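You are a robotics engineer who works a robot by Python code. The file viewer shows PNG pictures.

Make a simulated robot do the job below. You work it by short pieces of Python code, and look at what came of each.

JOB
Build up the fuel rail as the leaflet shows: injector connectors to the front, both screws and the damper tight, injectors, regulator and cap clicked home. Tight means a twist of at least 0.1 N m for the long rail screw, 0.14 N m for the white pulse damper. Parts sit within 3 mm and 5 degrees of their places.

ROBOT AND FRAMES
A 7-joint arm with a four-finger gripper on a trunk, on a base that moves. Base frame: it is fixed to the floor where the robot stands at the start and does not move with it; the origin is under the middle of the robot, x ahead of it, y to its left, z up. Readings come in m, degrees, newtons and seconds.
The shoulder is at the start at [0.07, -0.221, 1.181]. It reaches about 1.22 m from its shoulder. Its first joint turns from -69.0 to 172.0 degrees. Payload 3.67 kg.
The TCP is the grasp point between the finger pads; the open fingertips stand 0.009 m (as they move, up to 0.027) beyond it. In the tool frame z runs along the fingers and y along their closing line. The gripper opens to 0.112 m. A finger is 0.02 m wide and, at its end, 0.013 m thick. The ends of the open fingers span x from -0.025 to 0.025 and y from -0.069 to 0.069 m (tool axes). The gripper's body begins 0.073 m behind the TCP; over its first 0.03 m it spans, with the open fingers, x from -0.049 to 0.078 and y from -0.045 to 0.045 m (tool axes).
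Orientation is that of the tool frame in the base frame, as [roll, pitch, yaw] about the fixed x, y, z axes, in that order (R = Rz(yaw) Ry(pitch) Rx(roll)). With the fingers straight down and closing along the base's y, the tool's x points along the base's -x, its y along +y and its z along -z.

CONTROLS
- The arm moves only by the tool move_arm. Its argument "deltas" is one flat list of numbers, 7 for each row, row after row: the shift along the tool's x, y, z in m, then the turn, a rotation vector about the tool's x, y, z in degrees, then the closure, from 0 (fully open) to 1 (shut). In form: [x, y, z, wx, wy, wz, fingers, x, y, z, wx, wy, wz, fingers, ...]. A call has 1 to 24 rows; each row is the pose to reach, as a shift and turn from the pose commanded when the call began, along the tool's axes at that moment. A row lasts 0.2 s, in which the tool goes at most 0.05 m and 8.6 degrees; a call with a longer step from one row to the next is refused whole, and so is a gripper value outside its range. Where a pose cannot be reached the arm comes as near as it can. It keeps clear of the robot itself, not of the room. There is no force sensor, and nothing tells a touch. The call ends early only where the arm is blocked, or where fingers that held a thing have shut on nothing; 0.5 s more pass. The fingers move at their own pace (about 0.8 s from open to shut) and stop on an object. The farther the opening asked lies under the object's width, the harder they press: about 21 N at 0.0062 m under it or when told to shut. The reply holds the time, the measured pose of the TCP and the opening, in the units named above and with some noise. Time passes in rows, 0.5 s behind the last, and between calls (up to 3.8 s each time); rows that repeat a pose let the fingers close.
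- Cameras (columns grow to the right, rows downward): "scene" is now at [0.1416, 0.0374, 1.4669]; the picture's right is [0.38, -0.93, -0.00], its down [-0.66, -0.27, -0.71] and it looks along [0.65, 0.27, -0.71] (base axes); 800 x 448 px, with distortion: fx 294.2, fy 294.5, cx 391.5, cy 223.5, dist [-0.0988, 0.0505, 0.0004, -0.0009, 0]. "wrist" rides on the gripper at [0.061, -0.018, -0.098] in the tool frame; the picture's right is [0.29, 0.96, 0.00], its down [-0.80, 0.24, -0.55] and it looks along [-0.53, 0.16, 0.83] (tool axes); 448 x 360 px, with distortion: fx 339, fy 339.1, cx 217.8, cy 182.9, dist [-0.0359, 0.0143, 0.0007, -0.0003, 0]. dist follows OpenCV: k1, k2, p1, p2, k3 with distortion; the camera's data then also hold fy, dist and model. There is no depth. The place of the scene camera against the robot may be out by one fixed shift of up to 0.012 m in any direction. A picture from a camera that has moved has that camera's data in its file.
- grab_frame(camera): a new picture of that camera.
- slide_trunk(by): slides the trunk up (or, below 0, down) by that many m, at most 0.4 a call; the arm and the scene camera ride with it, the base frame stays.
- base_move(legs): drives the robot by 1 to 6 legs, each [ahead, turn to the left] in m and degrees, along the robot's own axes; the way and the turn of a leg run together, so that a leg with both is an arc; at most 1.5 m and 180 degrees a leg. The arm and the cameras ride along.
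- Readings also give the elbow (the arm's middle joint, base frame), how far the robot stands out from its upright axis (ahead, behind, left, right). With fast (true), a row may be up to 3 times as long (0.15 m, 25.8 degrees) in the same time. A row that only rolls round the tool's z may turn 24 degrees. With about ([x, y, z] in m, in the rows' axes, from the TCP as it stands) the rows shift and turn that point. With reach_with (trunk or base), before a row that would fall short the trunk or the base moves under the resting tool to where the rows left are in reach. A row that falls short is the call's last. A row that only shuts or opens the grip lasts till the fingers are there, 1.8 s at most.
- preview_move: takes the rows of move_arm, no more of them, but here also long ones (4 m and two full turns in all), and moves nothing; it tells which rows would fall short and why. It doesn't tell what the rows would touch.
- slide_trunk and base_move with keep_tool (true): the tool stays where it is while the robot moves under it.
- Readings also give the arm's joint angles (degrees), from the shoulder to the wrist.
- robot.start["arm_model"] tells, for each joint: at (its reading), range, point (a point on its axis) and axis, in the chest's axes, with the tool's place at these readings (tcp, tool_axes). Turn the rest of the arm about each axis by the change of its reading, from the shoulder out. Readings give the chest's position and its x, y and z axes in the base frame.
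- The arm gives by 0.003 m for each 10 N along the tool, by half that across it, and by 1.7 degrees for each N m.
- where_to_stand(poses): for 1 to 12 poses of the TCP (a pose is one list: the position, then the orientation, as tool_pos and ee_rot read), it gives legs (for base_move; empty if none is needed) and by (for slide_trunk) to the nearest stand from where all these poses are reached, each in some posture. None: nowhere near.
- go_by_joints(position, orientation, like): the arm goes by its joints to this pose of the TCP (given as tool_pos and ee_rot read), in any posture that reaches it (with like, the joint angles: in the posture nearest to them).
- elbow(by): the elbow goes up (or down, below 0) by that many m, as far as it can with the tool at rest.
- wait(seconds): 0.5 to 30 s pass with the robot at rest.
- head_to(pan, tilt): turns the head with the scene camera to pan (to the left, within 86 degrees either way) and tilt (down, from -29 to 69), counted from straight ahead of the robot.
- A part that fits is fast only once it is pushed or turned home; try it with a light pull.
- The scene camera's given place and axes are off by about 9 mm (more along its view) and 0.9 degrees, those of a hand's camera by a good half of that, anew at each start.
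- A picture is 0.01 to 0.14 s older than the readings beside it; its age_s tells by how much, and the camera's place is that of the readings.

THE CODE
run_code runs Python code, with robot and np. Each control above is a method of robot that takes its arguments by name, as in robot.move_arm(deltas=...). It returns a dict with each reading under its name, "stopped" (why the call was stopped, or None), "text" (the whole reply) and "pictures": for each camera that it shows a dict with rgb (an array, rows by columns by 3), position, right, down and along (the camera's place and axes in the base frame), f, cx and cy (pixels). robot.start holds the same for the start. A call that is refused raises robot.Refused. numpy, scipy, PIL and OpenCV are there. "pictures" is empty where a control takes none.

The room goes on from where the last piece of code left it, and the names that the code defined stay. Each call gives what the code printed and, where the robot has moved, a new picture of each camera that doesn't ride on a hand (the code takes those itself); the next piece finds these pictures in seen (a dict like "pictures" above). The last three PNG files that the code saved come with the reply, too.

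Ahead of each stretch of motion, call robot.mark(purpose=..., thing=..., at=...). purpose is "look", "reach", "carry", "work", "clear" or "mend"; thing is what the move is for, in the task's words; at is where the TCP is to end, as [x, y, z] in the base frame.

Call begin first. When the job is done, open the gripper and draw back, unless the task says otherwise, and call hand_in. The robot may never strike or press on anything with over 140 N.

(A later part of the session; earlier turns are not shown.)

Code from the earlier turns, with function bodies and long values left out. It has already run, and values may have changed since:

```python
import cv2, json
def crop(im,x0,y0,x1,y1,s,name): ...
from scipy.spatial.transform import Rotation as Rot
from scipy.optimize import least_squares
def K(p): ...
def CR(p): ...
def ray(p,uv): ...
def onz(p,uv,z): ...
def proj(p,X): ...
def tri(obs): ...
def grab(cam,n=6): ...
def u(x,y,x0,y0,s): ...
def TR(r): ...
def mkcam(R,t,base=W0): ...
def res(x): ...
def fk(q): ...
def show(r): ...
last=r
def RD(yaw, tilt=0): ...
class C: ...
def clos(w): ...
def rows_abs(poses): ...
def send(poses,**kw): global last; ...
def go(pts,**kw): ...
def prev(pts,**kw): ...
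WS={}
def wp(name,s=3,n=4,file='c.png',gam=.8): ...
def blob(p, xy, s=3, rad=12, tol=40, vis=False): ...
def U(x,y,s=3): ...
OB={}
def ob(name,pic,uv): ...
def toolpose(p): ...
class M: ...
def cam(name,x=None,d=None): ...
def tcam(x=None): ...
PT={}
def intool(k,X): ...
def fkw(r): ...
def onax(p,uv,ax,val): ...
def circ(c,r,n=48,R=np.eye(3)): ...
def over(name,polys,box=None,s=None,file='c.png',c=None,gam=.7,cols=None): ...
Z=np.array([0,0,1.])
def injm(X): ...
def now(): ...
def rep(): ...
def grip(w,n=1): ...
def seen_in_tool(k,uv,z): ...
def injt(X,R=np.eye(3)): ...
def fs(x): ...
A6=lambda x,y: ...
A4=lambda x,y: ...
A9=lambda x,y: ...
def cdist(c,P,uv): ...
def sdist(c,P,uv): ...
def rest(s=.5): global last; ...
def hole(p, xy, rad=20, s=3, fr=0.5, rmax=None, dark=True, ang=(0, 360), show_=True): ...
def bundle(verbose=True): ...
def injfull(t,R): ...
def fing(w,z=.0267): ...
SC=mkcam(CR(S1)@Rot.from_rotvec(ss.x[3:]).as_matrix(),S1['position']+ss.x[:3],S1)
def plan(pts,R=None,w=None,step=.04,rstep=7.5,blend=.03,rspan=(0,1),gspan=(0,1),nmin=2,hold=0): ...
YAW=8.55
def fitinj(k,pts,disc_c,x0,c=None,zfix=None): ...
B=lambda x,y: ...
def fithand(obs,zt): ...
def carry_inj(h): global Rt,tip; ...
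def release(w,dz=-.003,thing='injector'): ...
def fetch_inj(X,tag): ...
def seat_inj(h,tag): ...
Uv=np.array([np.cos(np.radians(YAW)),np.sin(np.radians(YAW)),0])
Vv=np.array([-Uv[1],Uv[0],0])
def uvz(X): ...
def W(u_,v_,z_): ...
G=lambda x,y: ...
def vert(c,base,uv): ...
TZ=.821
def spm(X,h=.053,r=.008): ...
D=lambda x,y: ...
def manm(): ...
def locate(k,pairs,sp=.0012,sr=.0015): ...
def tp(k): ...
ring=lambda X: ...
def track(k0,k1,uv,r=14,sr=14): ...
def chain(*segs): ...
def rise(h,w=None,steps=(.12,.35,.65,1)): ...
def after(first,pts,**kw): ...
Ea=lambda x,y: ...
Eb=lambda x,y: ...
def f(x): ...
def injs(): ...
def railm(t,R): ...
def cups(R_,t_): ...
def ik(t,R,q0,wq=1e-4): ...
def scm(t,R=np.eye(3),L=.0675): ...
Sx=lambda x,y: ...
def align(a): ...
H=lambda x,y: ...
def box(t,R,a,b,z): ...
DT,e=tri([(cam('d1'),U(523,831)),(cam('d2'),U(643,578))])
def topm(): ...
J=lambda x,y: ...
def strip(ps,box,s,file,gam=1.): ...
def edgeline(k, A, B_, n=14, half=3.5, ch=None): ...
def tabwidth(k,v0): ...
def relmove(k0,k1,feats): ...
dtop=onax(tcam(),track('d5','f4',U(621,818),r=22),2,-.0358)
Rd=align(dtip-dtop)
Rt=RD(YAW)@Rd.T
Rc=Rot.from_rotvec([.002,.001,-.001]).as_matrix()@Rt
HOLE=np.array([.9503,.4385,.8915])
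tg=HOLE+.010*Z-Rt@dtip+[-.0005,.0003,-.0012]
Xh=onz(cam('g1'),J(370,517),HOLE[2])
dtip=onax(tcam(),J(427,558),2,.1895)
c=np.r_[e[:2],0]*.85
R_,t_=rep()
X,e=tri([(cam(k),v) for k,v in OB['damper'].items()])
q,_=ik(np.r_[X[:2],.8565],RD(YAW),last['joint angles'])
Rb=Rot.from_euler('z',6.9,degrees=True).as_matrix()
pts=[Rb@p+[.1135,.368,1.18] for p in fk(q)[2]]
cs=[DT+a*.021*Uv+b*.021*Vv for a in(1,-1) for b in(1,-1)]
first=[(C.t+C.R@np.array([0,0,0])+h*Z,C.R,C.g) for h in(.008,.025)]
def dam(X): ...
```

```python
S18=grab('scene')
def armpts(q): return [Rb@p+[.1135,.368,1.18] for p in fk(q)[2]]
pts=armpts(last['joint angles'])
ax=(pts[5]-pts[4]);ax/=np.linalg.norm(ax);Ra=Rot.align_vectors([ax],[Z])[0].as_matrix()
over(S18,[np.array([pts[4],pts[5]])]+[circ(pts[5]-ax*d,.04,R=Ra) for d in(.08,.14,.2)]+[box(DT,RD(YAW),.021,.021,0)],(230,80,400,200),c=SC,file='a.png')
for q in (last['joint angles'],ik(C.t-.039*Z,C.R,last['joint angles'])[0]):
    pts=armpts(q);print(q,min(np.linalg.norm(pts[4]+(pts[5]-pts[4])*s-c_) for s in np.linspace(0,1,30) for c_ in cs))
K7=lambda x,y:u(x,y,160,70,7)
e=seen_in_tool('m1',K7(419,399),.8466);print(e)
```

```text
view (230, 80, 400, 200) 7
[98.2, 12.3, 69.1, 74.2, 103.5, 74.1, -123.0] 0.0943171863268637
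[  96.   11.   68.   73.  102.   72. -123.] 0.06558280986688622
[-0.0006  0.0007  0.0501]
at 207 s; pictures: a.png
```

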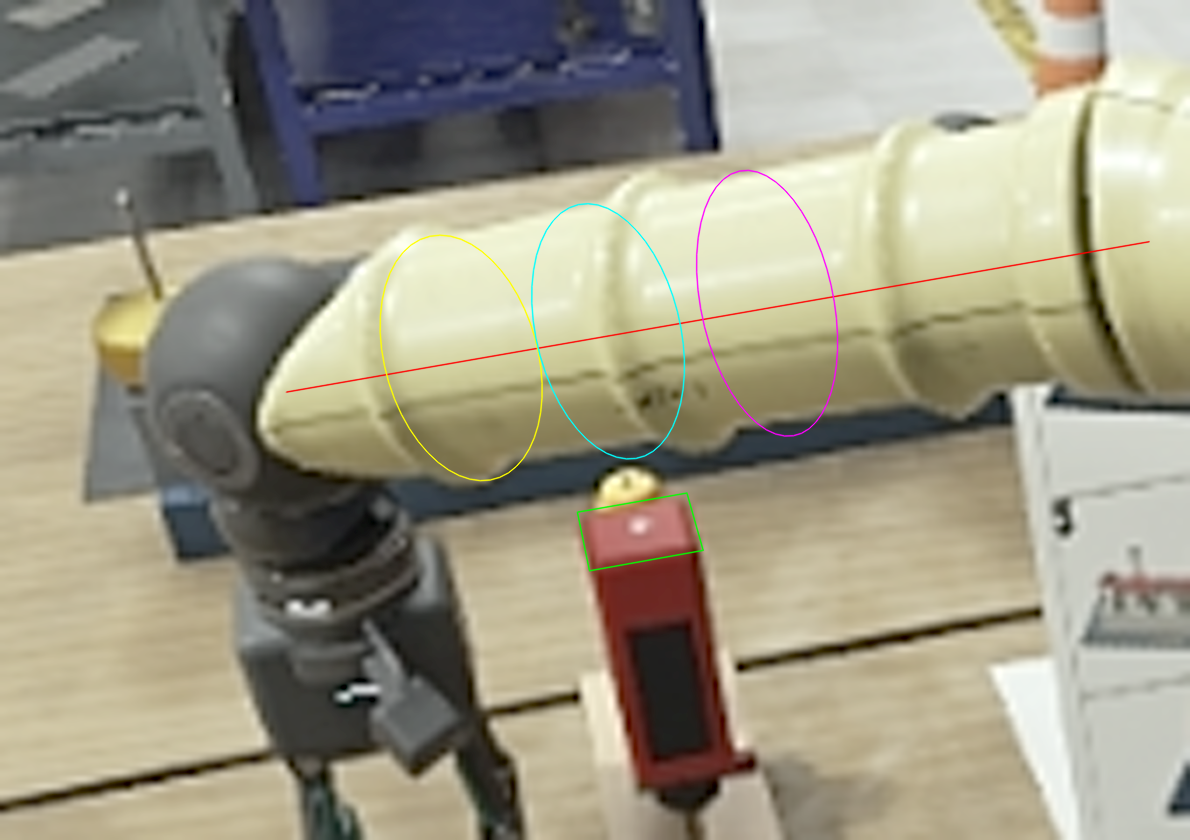

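```python
d=np.array([e[0],e[1],0])
go([C.t+C.R@d-(e[2]-.0105)*Z],w=.037,step=.014,gspan=(.1,.9),hold=1);rep();wp('m2',file=None)
def damt(X,R=np.eye(3)): return [circ(X,.0122,R=R),circ(X+R@Z*.003,.015,R=R),circ(X+R@Z*.016,.015,R=R)]
over('m2',damt(np.array([0,0,.0105])),(160,80,290,220),file='a.png',gam=1,c=tcam())
```

```text
t 208.5 pos [0.9537 0.5511 0.8548] err mm [-0.6 -2.5 -0.6] deg [-0.05  0.16  0.05] w 0.0372 q [95.8, 11.6, 68.0, 73.0, 102.2, 72.0, -123.1] ch 1.1793
  cam-pose [0.9543 0.5528 0.8562] off cmd mm [ 0.1 -0.8  0.8] rot [-0.17  0.06  0.11] rd-cam [-0.6 -1.7 -1.4]
view (160, 80, 290, 220) 7
at 209 s; pictures: scene, a.png
```

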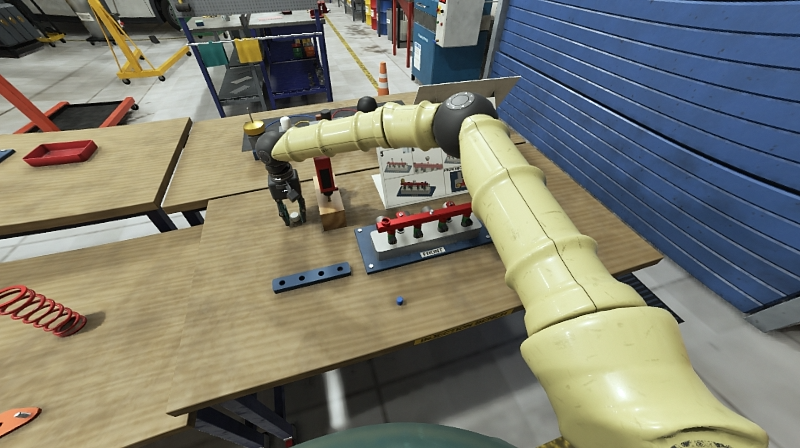

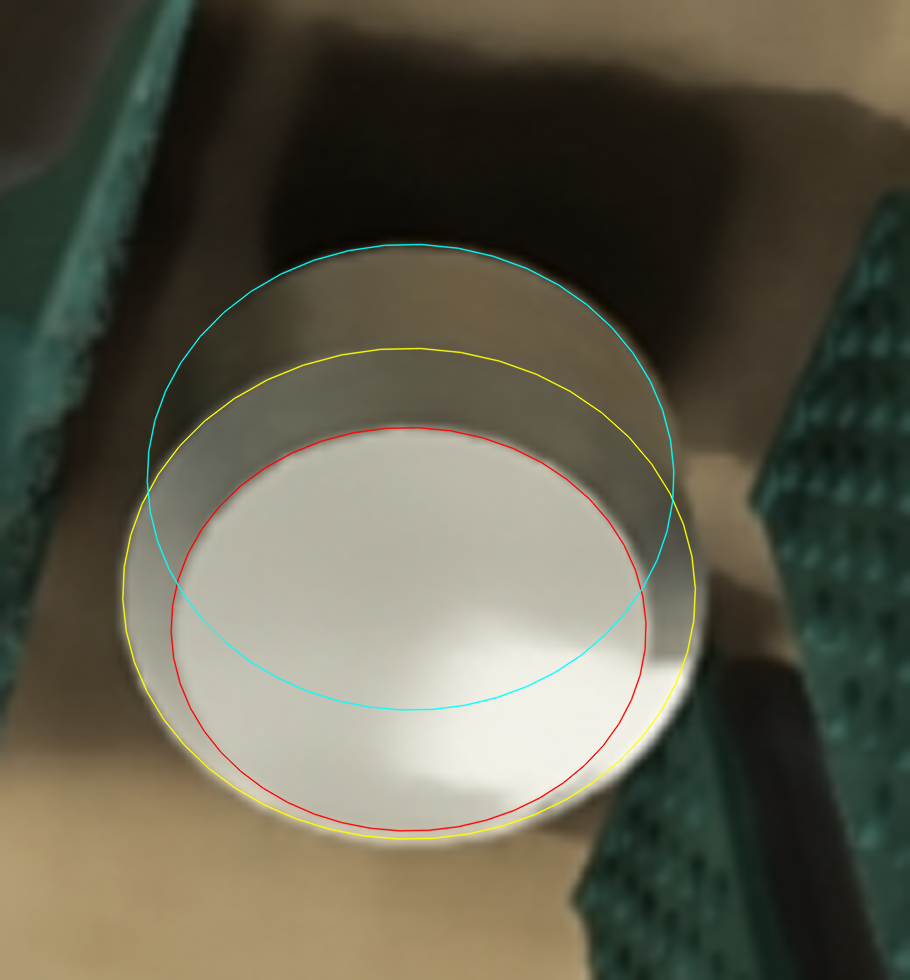

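```python
grip(.018);R_,t_=rep();wp('m3',file=None)
assert .025<last['grip_width']<.031
STUD=W(0,0,.0868)
robot.mark(purpose='carry',thing='white pulse damper',at=[float(x) for x in STUD+.033*Z])
mb=np.array([0,0,.0352])
tg=STUD+(.0352+.007)*Z+[0,.0005,-.0012]
P1=W(.05,.335,0);P1[2]=1.02
go([np.r_[C.t[:2],.97],P1,np.r_[tg[:2],1.025],tg],R=Rot.from_rotvec([.002,-.001,0]).as_matrix()@RD(42),rspan=(.3,.92),blend=.045,step=.045,hold=2);R_,t_=rep();print(uvz(t_+R_@mb));wp('m4',file=None)
SH={'L':W(.0330,.0720,.0655),'R':W(.0330,-.0720,.0655)}
def raile(): return [np.array([W(u_,v,z) for v in np.linspace(-.144,.144,40)]) for u_,z in((-.011,.0595),(.0105,.075))]
over('m4',topm()+raile(),file='a.png',s=3)
over('m4',damt(np.array([0,0,.0105])),(160,80,290,220),file='b.png',gam=1,c=tcam(),s=6)
```

```text
t 209.1 pos [0.9539 0.5509 0.8546] err mm [-0.4 -2.7 -0.8] deg [-0.05  0.16  0.05] w 0.0284 q [95.8, 11.6, 68.0, 73.0, 102.1, 72.0, -123.2] ch 1.1793
  cam-pose [0.9545 0.5525 0.856 ] off cmd mm [ 0.3 -1.   0.6] rot [-0.15  0.06  0.11] rd-cam [-0.6 -1.6 -1.4]
t 214.4 pos [0.7944 0.1708 0.999 ] err mm [-0.  -0.3  1.4] deg [-0.03  0.27 -0.1 ] w 0.0284 q [112.6, 59.1, 67.1, 117.1, 98.9, 82.0, -159.6] ch 1.1804
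t 215.6 pos [0.7943 0.171  0.9989] err mm [-0.1 -0.1  1.3] deg [ 0.04  0.33 -0.1 ] w 0.0284 q [112.6, 59.1, 67.1, 117.2, 98.9, 82.0, -159.5] ch 1.1804
  cam-pose [0.7943 0.1703 0.9981] off cmd mm [-0.2 -0.8  0.5] rot [-0.1   0.29 -0.18] rd-cam [0.  0.7 0.8]
[-0.0003 -0.0002  0.0931]
view (0, 0, 448, 360) 3
view (160, 80, 290, 220) 6
at 216 s; pictures: scene, a.png, b.png
```

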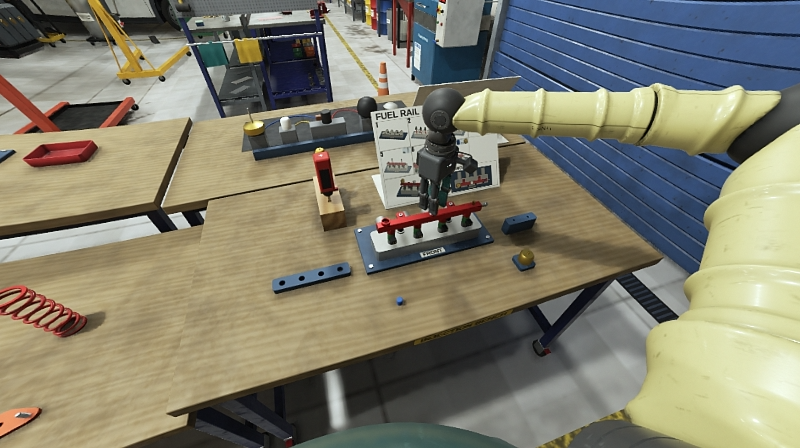

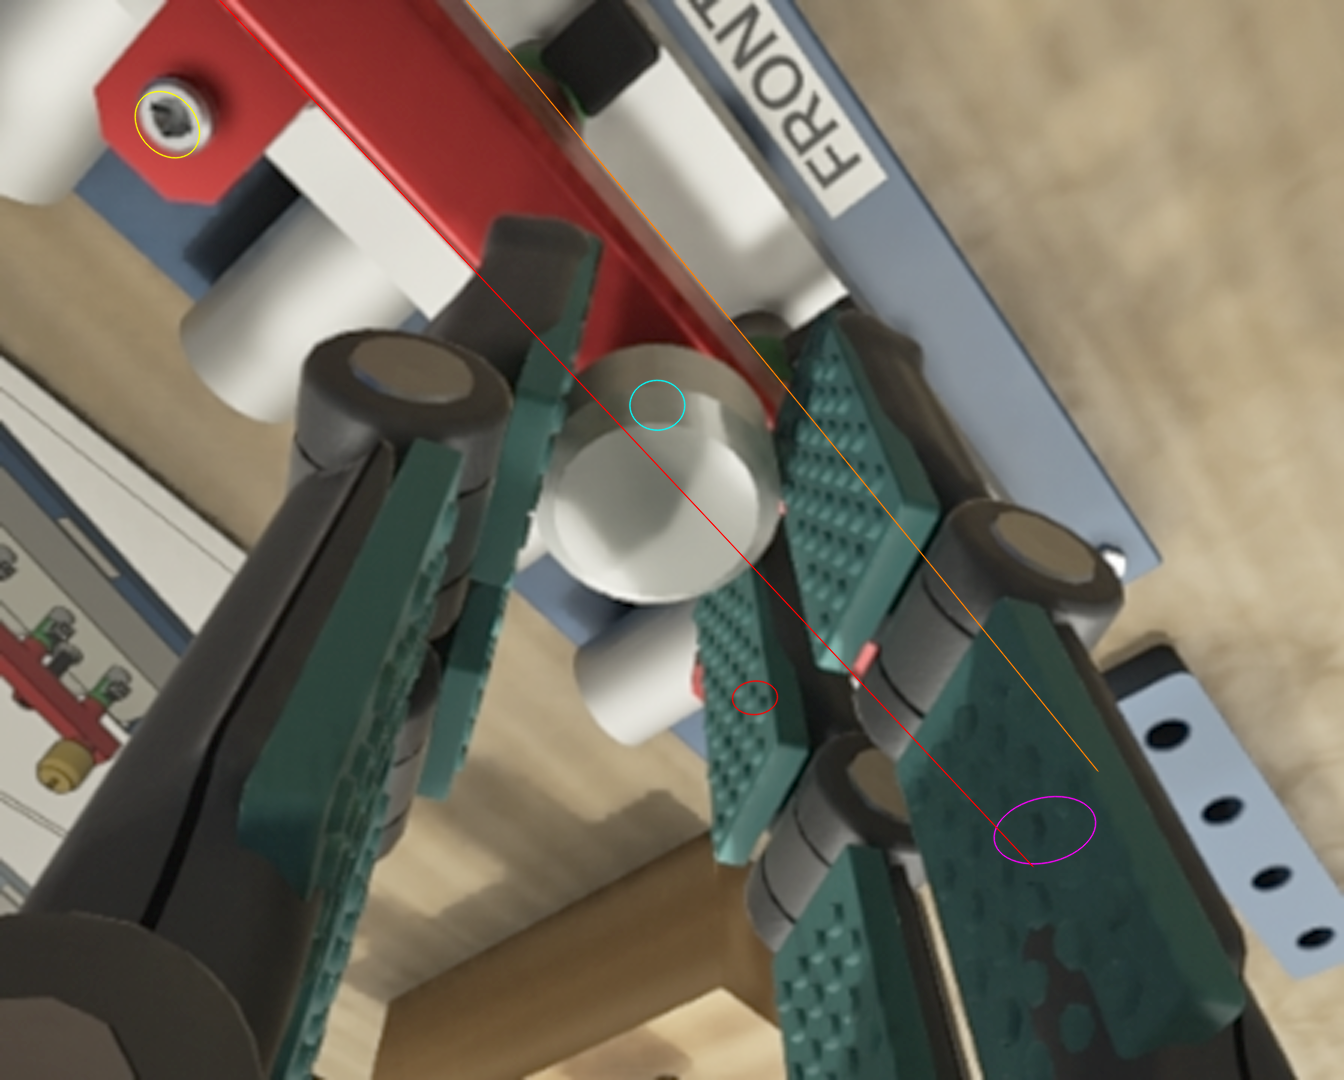

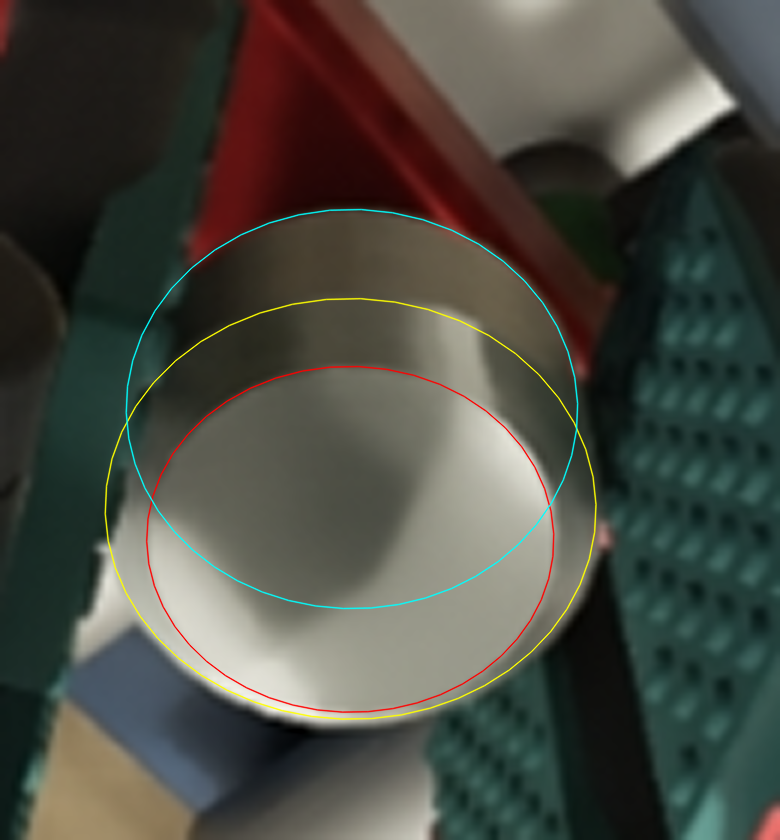

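```python
import inspect
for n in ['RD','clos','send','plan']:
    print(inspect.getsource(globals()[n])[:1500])
wp('m5',s=3,file='c.png')
sc=grab('scene',4);crop(sc['rgb'],330,150,600,330,4,'s.png')
rep()
```

```text
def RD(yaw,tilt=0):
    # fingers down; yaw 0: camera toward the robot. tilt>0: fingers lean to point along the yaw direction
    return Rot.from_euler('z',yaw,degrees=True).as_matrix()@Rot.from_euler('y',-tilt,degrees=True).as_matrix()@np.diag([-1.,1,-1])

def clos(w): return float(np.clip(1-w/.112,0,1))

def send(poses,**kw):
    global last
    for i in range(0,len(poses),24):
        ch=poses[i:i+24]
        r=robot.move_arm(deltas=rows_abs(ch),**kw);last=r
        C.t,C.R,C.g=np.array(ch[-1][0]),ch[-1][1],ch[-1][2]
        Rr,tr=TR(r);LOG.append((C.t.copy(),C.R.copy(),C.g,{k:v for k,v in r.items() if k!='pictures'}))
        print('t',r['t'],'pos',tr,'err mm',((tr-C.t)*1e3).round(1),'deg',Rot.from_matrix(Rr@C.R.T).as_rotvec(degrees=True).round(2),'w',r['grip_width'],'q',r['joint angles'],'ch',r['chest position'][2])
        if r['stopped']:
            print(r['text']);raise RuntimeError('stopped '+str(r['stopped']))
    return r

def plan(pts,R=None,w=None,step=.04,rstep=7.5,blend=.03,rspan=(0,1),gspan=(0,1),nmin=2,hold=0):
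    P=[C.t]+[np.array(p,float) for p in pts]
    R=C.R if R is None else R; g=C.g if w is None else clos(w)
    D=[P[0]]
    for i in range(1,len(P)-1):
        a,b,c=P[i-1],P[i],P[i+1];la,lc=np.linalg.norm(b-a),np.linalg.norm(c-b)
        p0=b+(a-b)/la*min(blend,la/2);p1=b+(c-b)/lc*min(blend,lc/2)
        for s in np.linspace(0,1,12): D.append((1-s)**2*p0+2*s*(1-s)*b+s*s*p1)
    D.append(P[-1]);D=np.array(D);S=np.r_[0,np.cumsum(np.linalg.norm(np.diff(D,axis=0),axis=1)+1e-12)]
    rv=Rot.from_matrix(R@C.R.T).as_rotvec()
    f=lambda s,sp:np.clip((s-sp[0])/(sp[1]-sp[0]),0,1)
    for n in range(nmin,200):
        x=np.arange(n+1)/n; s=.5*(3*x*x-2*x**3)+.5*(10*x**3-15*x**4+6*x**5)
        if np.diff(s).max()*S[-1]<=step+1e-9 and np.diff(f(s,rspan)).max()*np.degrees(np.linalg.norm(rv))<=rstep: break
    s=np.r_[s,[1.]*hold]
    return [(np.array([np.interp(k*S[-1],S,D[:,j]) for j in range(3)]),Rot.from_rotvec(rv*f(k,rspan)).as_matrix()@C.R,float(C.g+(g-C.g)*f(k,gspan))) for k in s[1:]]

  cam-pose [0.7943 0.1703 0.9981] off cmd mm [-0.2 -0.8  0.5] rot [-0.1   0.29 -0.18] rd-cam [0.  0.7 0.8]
at 216 s; pictures: c.png, s.png
```

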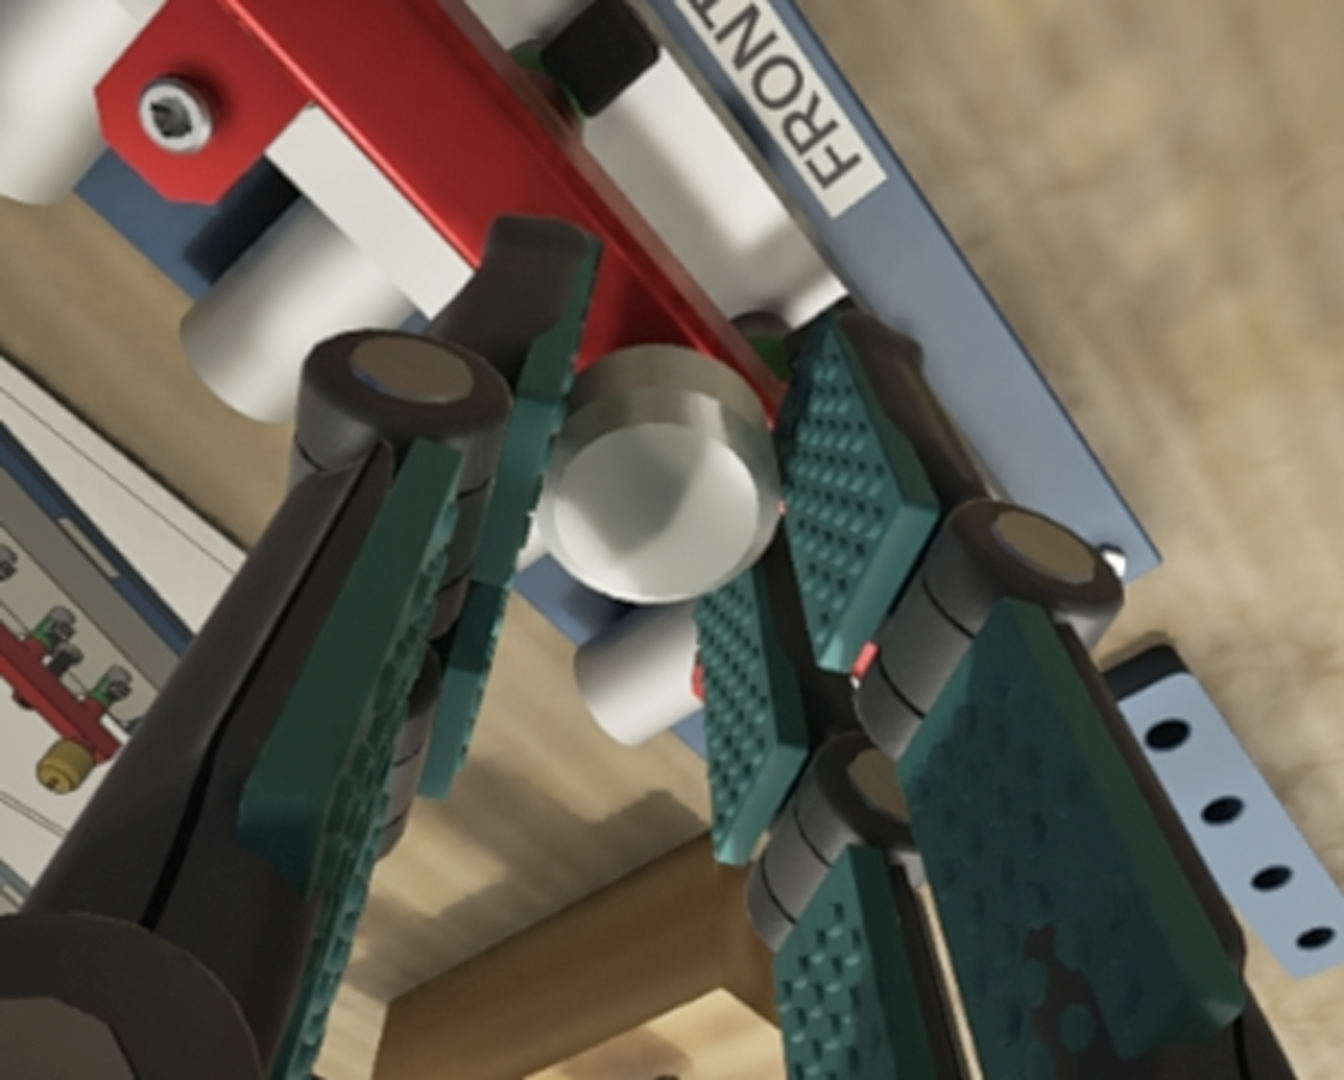

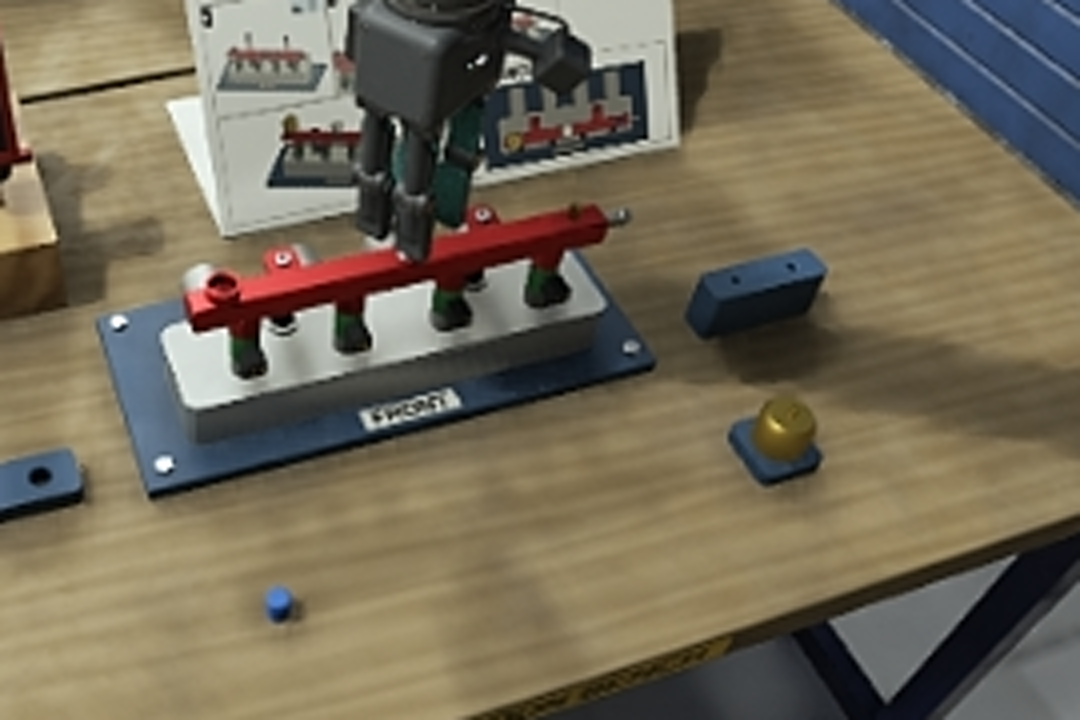

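```python
T0=C.t.copy()
robot.mark(purpose='carry',thing='white pulse damper',at=[float(x) for x in T0+[0,0,-.011]])
go([T0+[0,0,-.011]],step=.004)
rep();wp('m6',file='c.png')
a=track('m5','m6',U(172,117),r=16,sr=24)
print('screw',U(172,117),a,'pred',proj(cam('m5'),SH[list(SH)[0]]),proj(cam('m5'),SH[list(SH)[1]]),proj(cam('m6'),SH[list(SH)[0]]),proj(cam('m6'),SH[list(SH)[1]]))
track('m5','m6',U(655,500),r=36,sr=8)
print(SH)
```

```text
t 216.9 pos [0.7952 0.1698 0.9858] err mm [ 0.8 -1.3 -0.8] deg [ 0.25  0.25 -0.1 ] w 0.0284 q [111.9, 59.1, 66.6, 117.3, 98.1, 80.9, -159.4] ch 1.1803
  cam-pose [0.7961 0.1709 0.9877] off cmd mm [ 1.7 -0.2  1.1] rot [ 0.16 -0.   -0.19] rd-cam [-0.9 -1.1 -1.9]
track [-11.3   1.8] 0.94
screw [57.     38.6667] [45.7493 40.5077] pred [[251.1716 232.1992]] [[55.3374 41.2382]] [[254.939  241.3624]] [[47.0868 41.9291]]
track [0.1 0. ] 0.99
{'L': array([0.8164, 0.2467, 0.9353]), 'R': array([0.8378, 0.1043, 0.9353])}
at 217 s; pictures: scene, c.png
```

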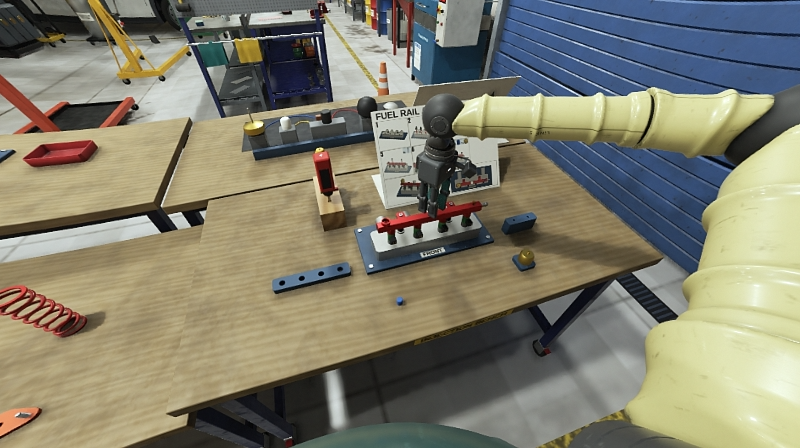

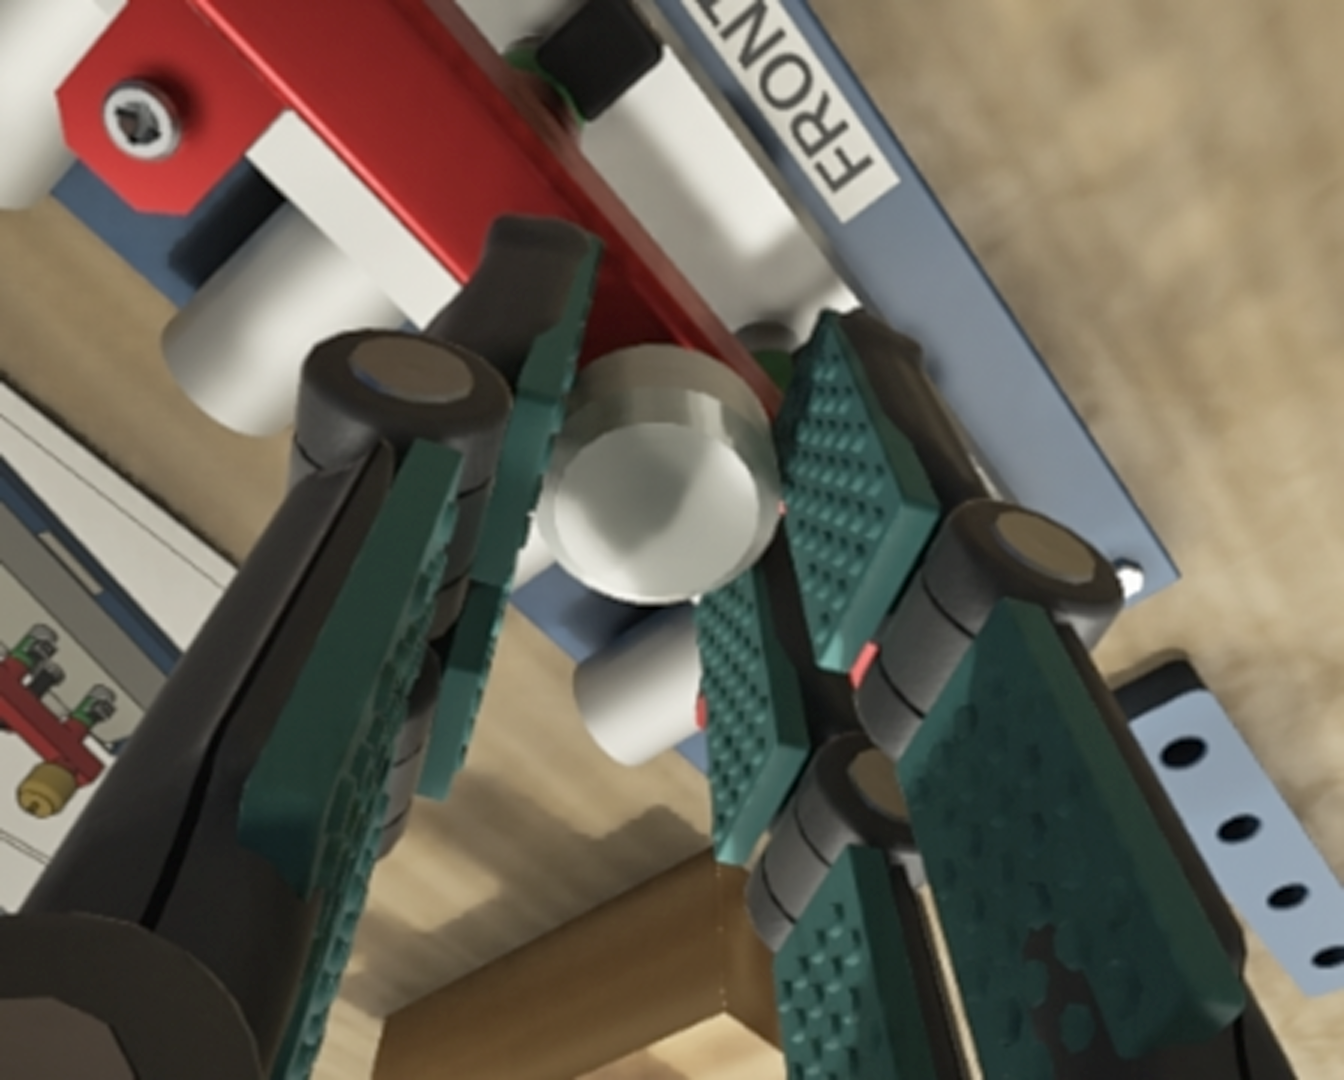

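```python
print({k:np.round(v,4) for k,v in PT.items()} if isinstance(PT,dict) else PT)
def relm(k0,k1,F,r=10,sr=24,sr_=.002):
    c0=cam(k0);X=np.array([onz(c0,uv,z) for uv,z in F]);uv1=[]
    a=WS[k0]['rgb'].astype(np.float32);b=WS[k1]['rgb'].astype(np.float32);c1=cam(k1)
    for (uv,z),x in zip(F,X):
        # warp patch by the plane homography
        q=proj(c1,x)[0];g=np.mgrid[-r:r+1,-r:r+1][::-1].transpose(1,2,0).astype(float)
        cs=np.array([[-r,-r],[r,-r],[r,r],[-r,r]],float);src=np.array([proj(c0,onz(c1,q+c,z))[0] for c in cs])
        H=cv2.getPerspectiveTransform((cs+r).astype(np.float32),src.astype(np.float32))
        T=cv2.warpPerspective(a,H,(2*r+1,2*r+1),flags=cv2.INTER_CUBIC|cv2.WARP_INVERSE_MAP,borderMode=cv2.BORDER_REPLICATE)
        s=10;I=cv2.getRectSubPix(b,(2*(r+s)+1,)*2,tuple(map(float,q)))
        m=cv2.matchTemplate(I,T,cv2.TM_CCOEFF_NORMED);y,x_=np.unravel_index(m[1:-1,1:-1].argmax(),m[1:-1,1:-1].shape);x_+=1;y+=1
        dx=.5*(m[y,x_-1]-m[y,x_+1])/(m[y,x_-1]-2*m[y,x_]+m[y,x_+1]);dy=.5*(m[y-1,x_]-m[y+1,x_])/(m[y-1,x_]-2*m[y,x_]+m[y+1,x_])
        uv1.append(q+[x_+dx-s,y+dy-s])
    uv1=np.array(uv1)
    s=least_squares(lambda d:np.r_[(proj(cam(k1,None,d),X)-uv1).ravel()/.2,d[:3]/.004,d[3:]/sr_],np.zeros(6),x_scale=.001,loss='soft_l1')
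    M.d[k1]=s.x;R0,t0=tp(k0);R1,t1=tp(k1)
    print('moved mm',((t1-t0)*1e3).round(1),'cmd',((WS[k1]['cmd'][0]-WS[k0]['cmd'][0])*1e3).round(1),'rot',Rot.from_matrix(R1@R0.T).as_rotvec(degrees=True).round(2),'res',(s.fun[:-6]*.2).round(1))
    return R1,t1
F5=[(U(172,117),.9353),(U(790,110),.829),(U(840,190),.829),(U(1168,735),.833),(U(1222,810),.833),(U(1272,878),.833),(U(100,92),.930),(U(1140,565),.829),(U(62,765),.85)]
R1,t1=relm('m5','m6',F5[:-1]);print(uvz(t1+R1@mb))
R1,t1=tp('m5');print(uvz(t1+R1@mb))
```

```text
{'inj3': array([0.7306, 0.4694, 0.8901]), 'valve': array([0.7893, 0.4987, 0.8669]), 'stud': array([0.7776, 0.6202, 0.8649]), 'tabR': array([0.8169, 0.5517, 0.8394]), 'blkBL': array([0.8946, 0.4659, 0.8215]), 'blkTL': array([0.8954, 0.4661, 0.8898]), 'damper': array([0.9537, 0.5528, 0.8466]), 'pin3a': array([0.7048, 0.4629, 0.8636]), 'pin3b': array([0.704 , 0.4679, 0.8637]), 'pin2a': array([0.6971, 0.512 , 0.8646]), 'pin2b': array([0.6963, 0.5173, 0.8645]), 'tabL': array([0.8027, 0.6952, 0.84  ]), 'sock': array([0.7668, 0.7418, 0.8628]), 'inj4': array([0.7377, 0.4194, 0.89  ]), 'inj2': array([0.7228, 0.5187, 0.8901]), 'inj1': array([0.7151, 0.5681, 0.8901]), 'boltFL': array([0.7345, 0.3378, 0.8368]), 'boltBL': array([0.8683, 0.3575, 0.8367]), 'h3': array([0.8008, 0.1352, 0.8698]), 'h2': array([0.7901, 0.2068, 0.8699]), 'h1': array([0.7784, 0.278 , 0.87  ]), 'h4': array([0.8115, 0.0635, 0.8698]), 'boltBR': array([0.9202, 0.0118, 0.8367]), 'cFL': array([0.7065, 0.4593, 0.8674]), 'cFR': array([0.7042, 0.4714, 0.8679]), 'cBR': array([0.7199, 0.4742, 0.8674]), 'spA': array([0.6158, 0.0358, 0.821 ]), 'spB': array([ 0.9662, -0.0937,  0.821 ]), 'sc1': array([ 0.8139, -0.0947,  0.8886]), 'sc2': array([ 0.8211, -0.1446,  0.8886])}
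moved mm [  0.7   0.9 -11.2] cmd [  0.   0. -11.] rot [ 0.2  -0.31  0.03] res [ 0.1  0.  -0.   0.1 -0.1 -0.   0.2 -0.  -0.1  0.1 -0.1  0.  -0.1 -0.   2.6 -0.1]
[0.0007 0.0006 0.0819]
[-0.0003 -0.0002  0.0931]
at 217 s; pictures: none, as the robot has not moved
```

```python
robot.mark(purpose='carry',thing='white pulse damper',at=[float(x) for x in T0+[0,0,-.016]])
go([T0+[-.0004,-.0004,-.016]],step=.003)
rep();wp('m7',file='c.png')
R1,t1=relm('m5','m7',F5[:-2]);print(uvz(t1+R1@mb))
track('m5','m7',U(655,500),r=36,sr=8)
```

```text
t 217.5 pos [0.7958 0.1707 0.9861] err mm [1.8 0.  4.5] deg [ 0.24  0.11 -0.1 ] w 0.0284 q [111.8, 59.2, 66.5, 117.3, 97.9, 80.7, -159.4] ch 1.181
  cam-pose [0.7959 0.1716 0.9876] off cmd mm [1.9 0.9 6. ] rot [ 0.21 -0.1  -0.18] rd-cam [-0.1 -0.9 -1.5]
moved mm [  0.9   1.2 -11.8] cmd [ -0.4  -0.4 -16. ] rot [ 0.24 -0.4   0.07] res [ 0.1 -0.2 -0.   0.   0.  -0.1  0.2 -0.  -0.1  0.  -0.   0.  -0.1  0.3]
[0.001  0.0009 0.0813]
track [0.  0.1] 0.98
at 218 s; pictures: scene, c.png
```

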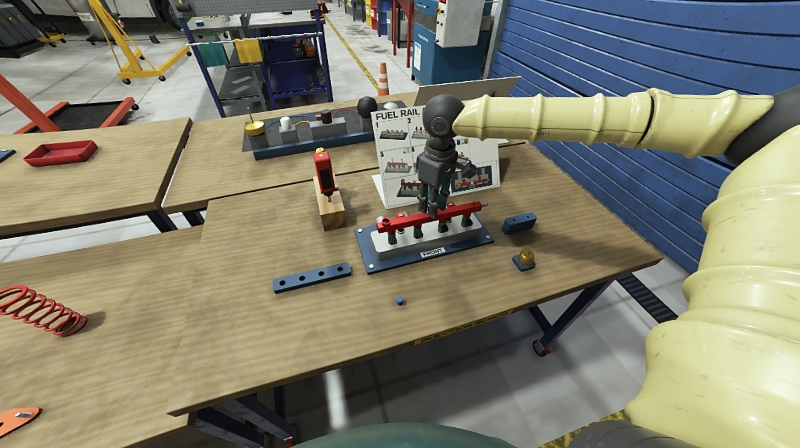

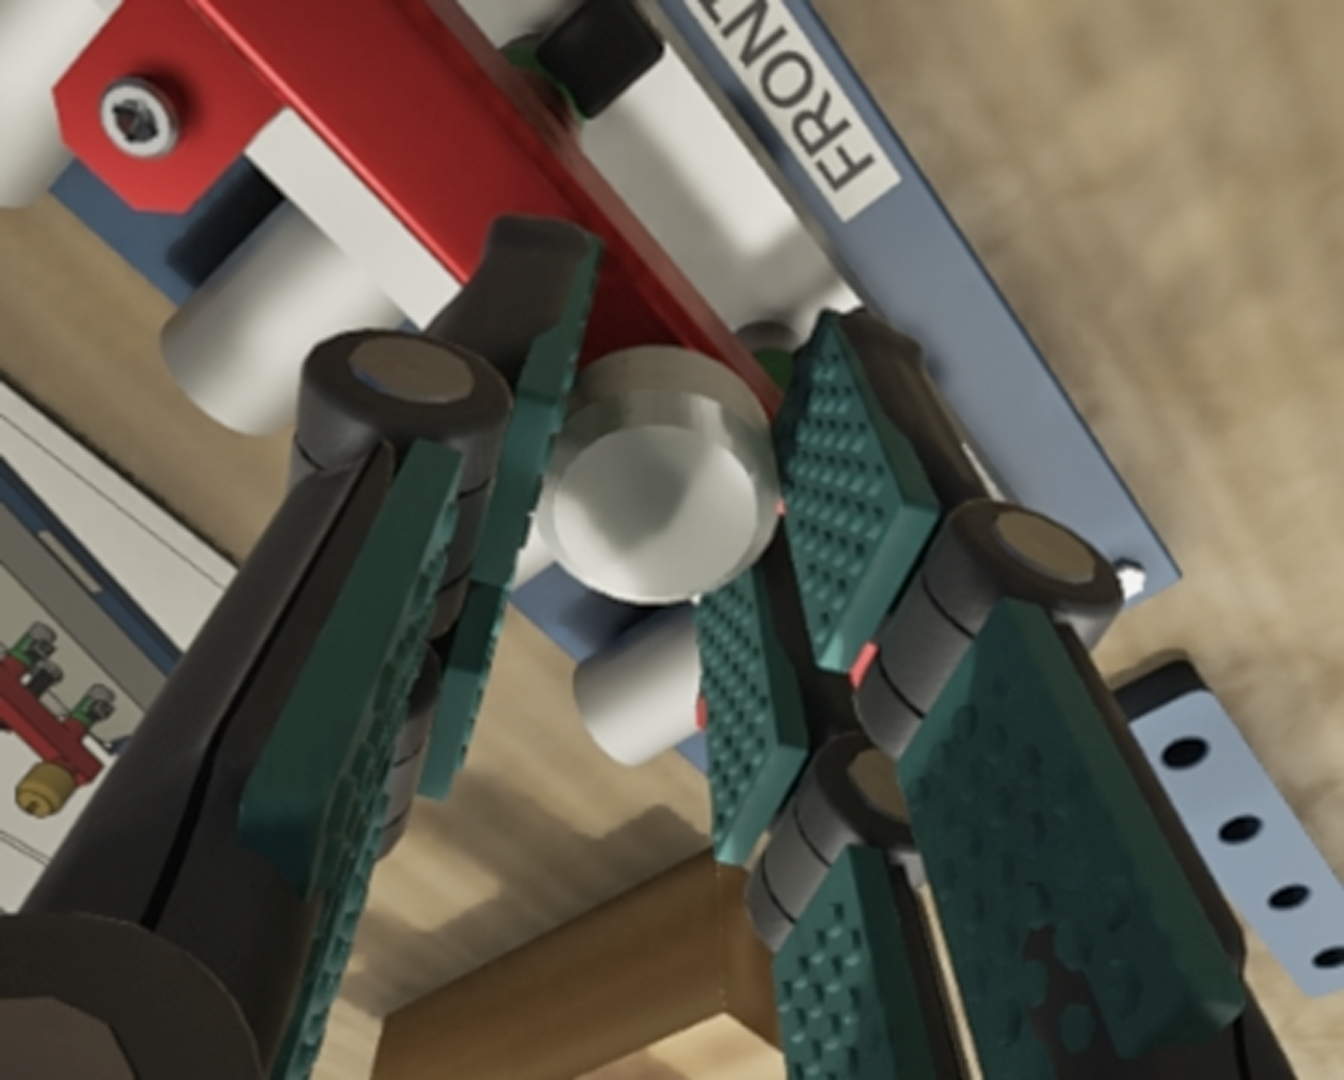

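```python
yaw0=42.
print(np.abs(RD(yaw0)-C.R).max())
Rd0=C.R.copy();Td=T0+[.0005,.0006,-.0155]
def RZ(a): return Rd0@Rot.from_euler('z',a,degrees=True).as_matrix()
ang=np.cumsum([6,14,20,22,22,22,22,22,22,22,22,20,16,12,6]);print(ang)
rows=[(Td,RZ(a),C.g) for a in ang]
print(robot.preview_move(deltas=rows_abs(rows))['text'][:400])
robot.mark(purpose='work',thing='white pulse damper',at=[float(x) for x in Td])
send(rows)
rep();wp('m8',file='c.png')
track('m5','m8',U(655,500),r=36,sr=8)
```

```text
0.002081404303690513
[  6  20  40  62  84 106 128 150 172 194 216 236 252 264 270]
would fall short: row 10, 11, 12, 13, 14, 15 (row 10: joint 7 at its end (1 is at the shoulder); short by 0.001 m and 152.0 degrees; another posture of the arm reaches the last pose; with reach_with the robot looks for a place from which the rows are in reach)
t 220.9 pos [0.7938 0.1721 0.9832] err mm [-1.1  0.4  1.1] deg [-0.19 -0.01  0.1 ] w 0.0279 q [119.7, 56.6, 56.3, 117.4, 100.5, 75.7, 109.9] ch 1.1814
  cam-pose [0.7957 0.172  0.9849] off cmd mm [0.8 0.3 2.8] rot [-0.09 -0.17 -0.01] rd-cam [-1.9  0.1 -1.7]
track [0.6 0.9] 0.66
at 221 s; pictures: scene, c.png
```

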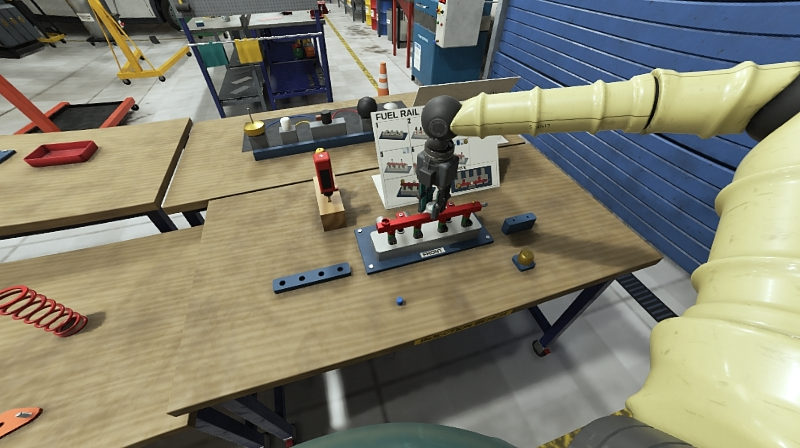

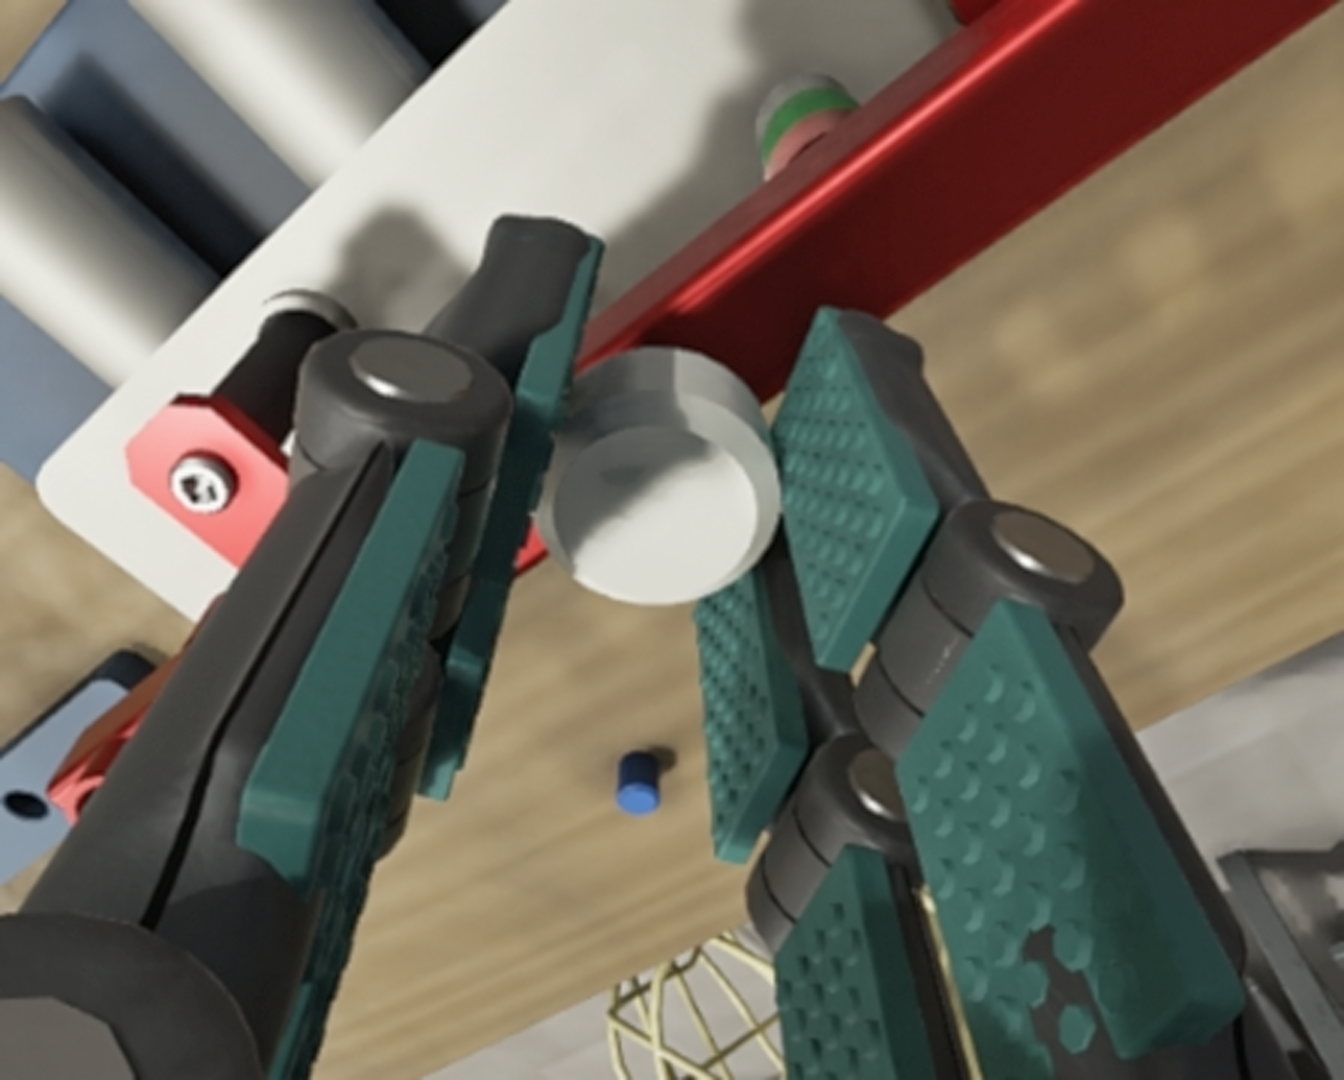

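```python
ang=270+np.cumsum([6,14,16,12,7]);Td2=Td+[0,0,-.0008]
robot.mark(purpose='work',thing='white pulse damper',at=[float(x) for x in Td2])
send([(Td2,RZ(a),C.g) for a in ang])
rep();wp('m9',file='c.png')
track('m8','m9',U(655,500),r=36,sr=8)
for k in ('m7','m8','m9'):
    R,t=toolpose(WS[k]);print(k,t,Rot.from_matrix(R@WS[k]['cmd'][1].T).as_rotvec(degrees=True).round(2),[r['ee_rot'] for r in WS[k]['rs']],[r['tool_pos'] for r in WS[k]['rs']])
```

```text
t 222.2 pos [0.7946 0.1715 0.9841] err mm [-0.3 -0.2  2.8] deg [-0.06 -0.16  0.1 ] w 0.0279 q [121.7, 55.9, 53.9, 117.4, 101.3, 74.3, 164.5] ch 1.1801
  cam-pose [0.7956 0.1722 0.9846] off cmd mm [0.6 0.6 3.3] rot [-0.19 -0.29  0.08] rd-cam [-1.  -0.7 -0.5]
track [-2.5 -2.4] 0.74
Traceback (most recent call last):
  File "code107", line 7, in <module>
    R,t=toolpose(WS[k]);print(k,t,Rot.from_matrix(R@WS[k]['cmd'][1].T).as_rotvec(degrees=True).round(2),[r['ee_rot'] for r in WS[k]['rs']],[r['tool_pos'] for r in WS[k]['rs']])
                                                                                                         ~^^^^^^^^^^
KeyError: 'ee_rot'
at 222 s; pictures: scene, c.png
```

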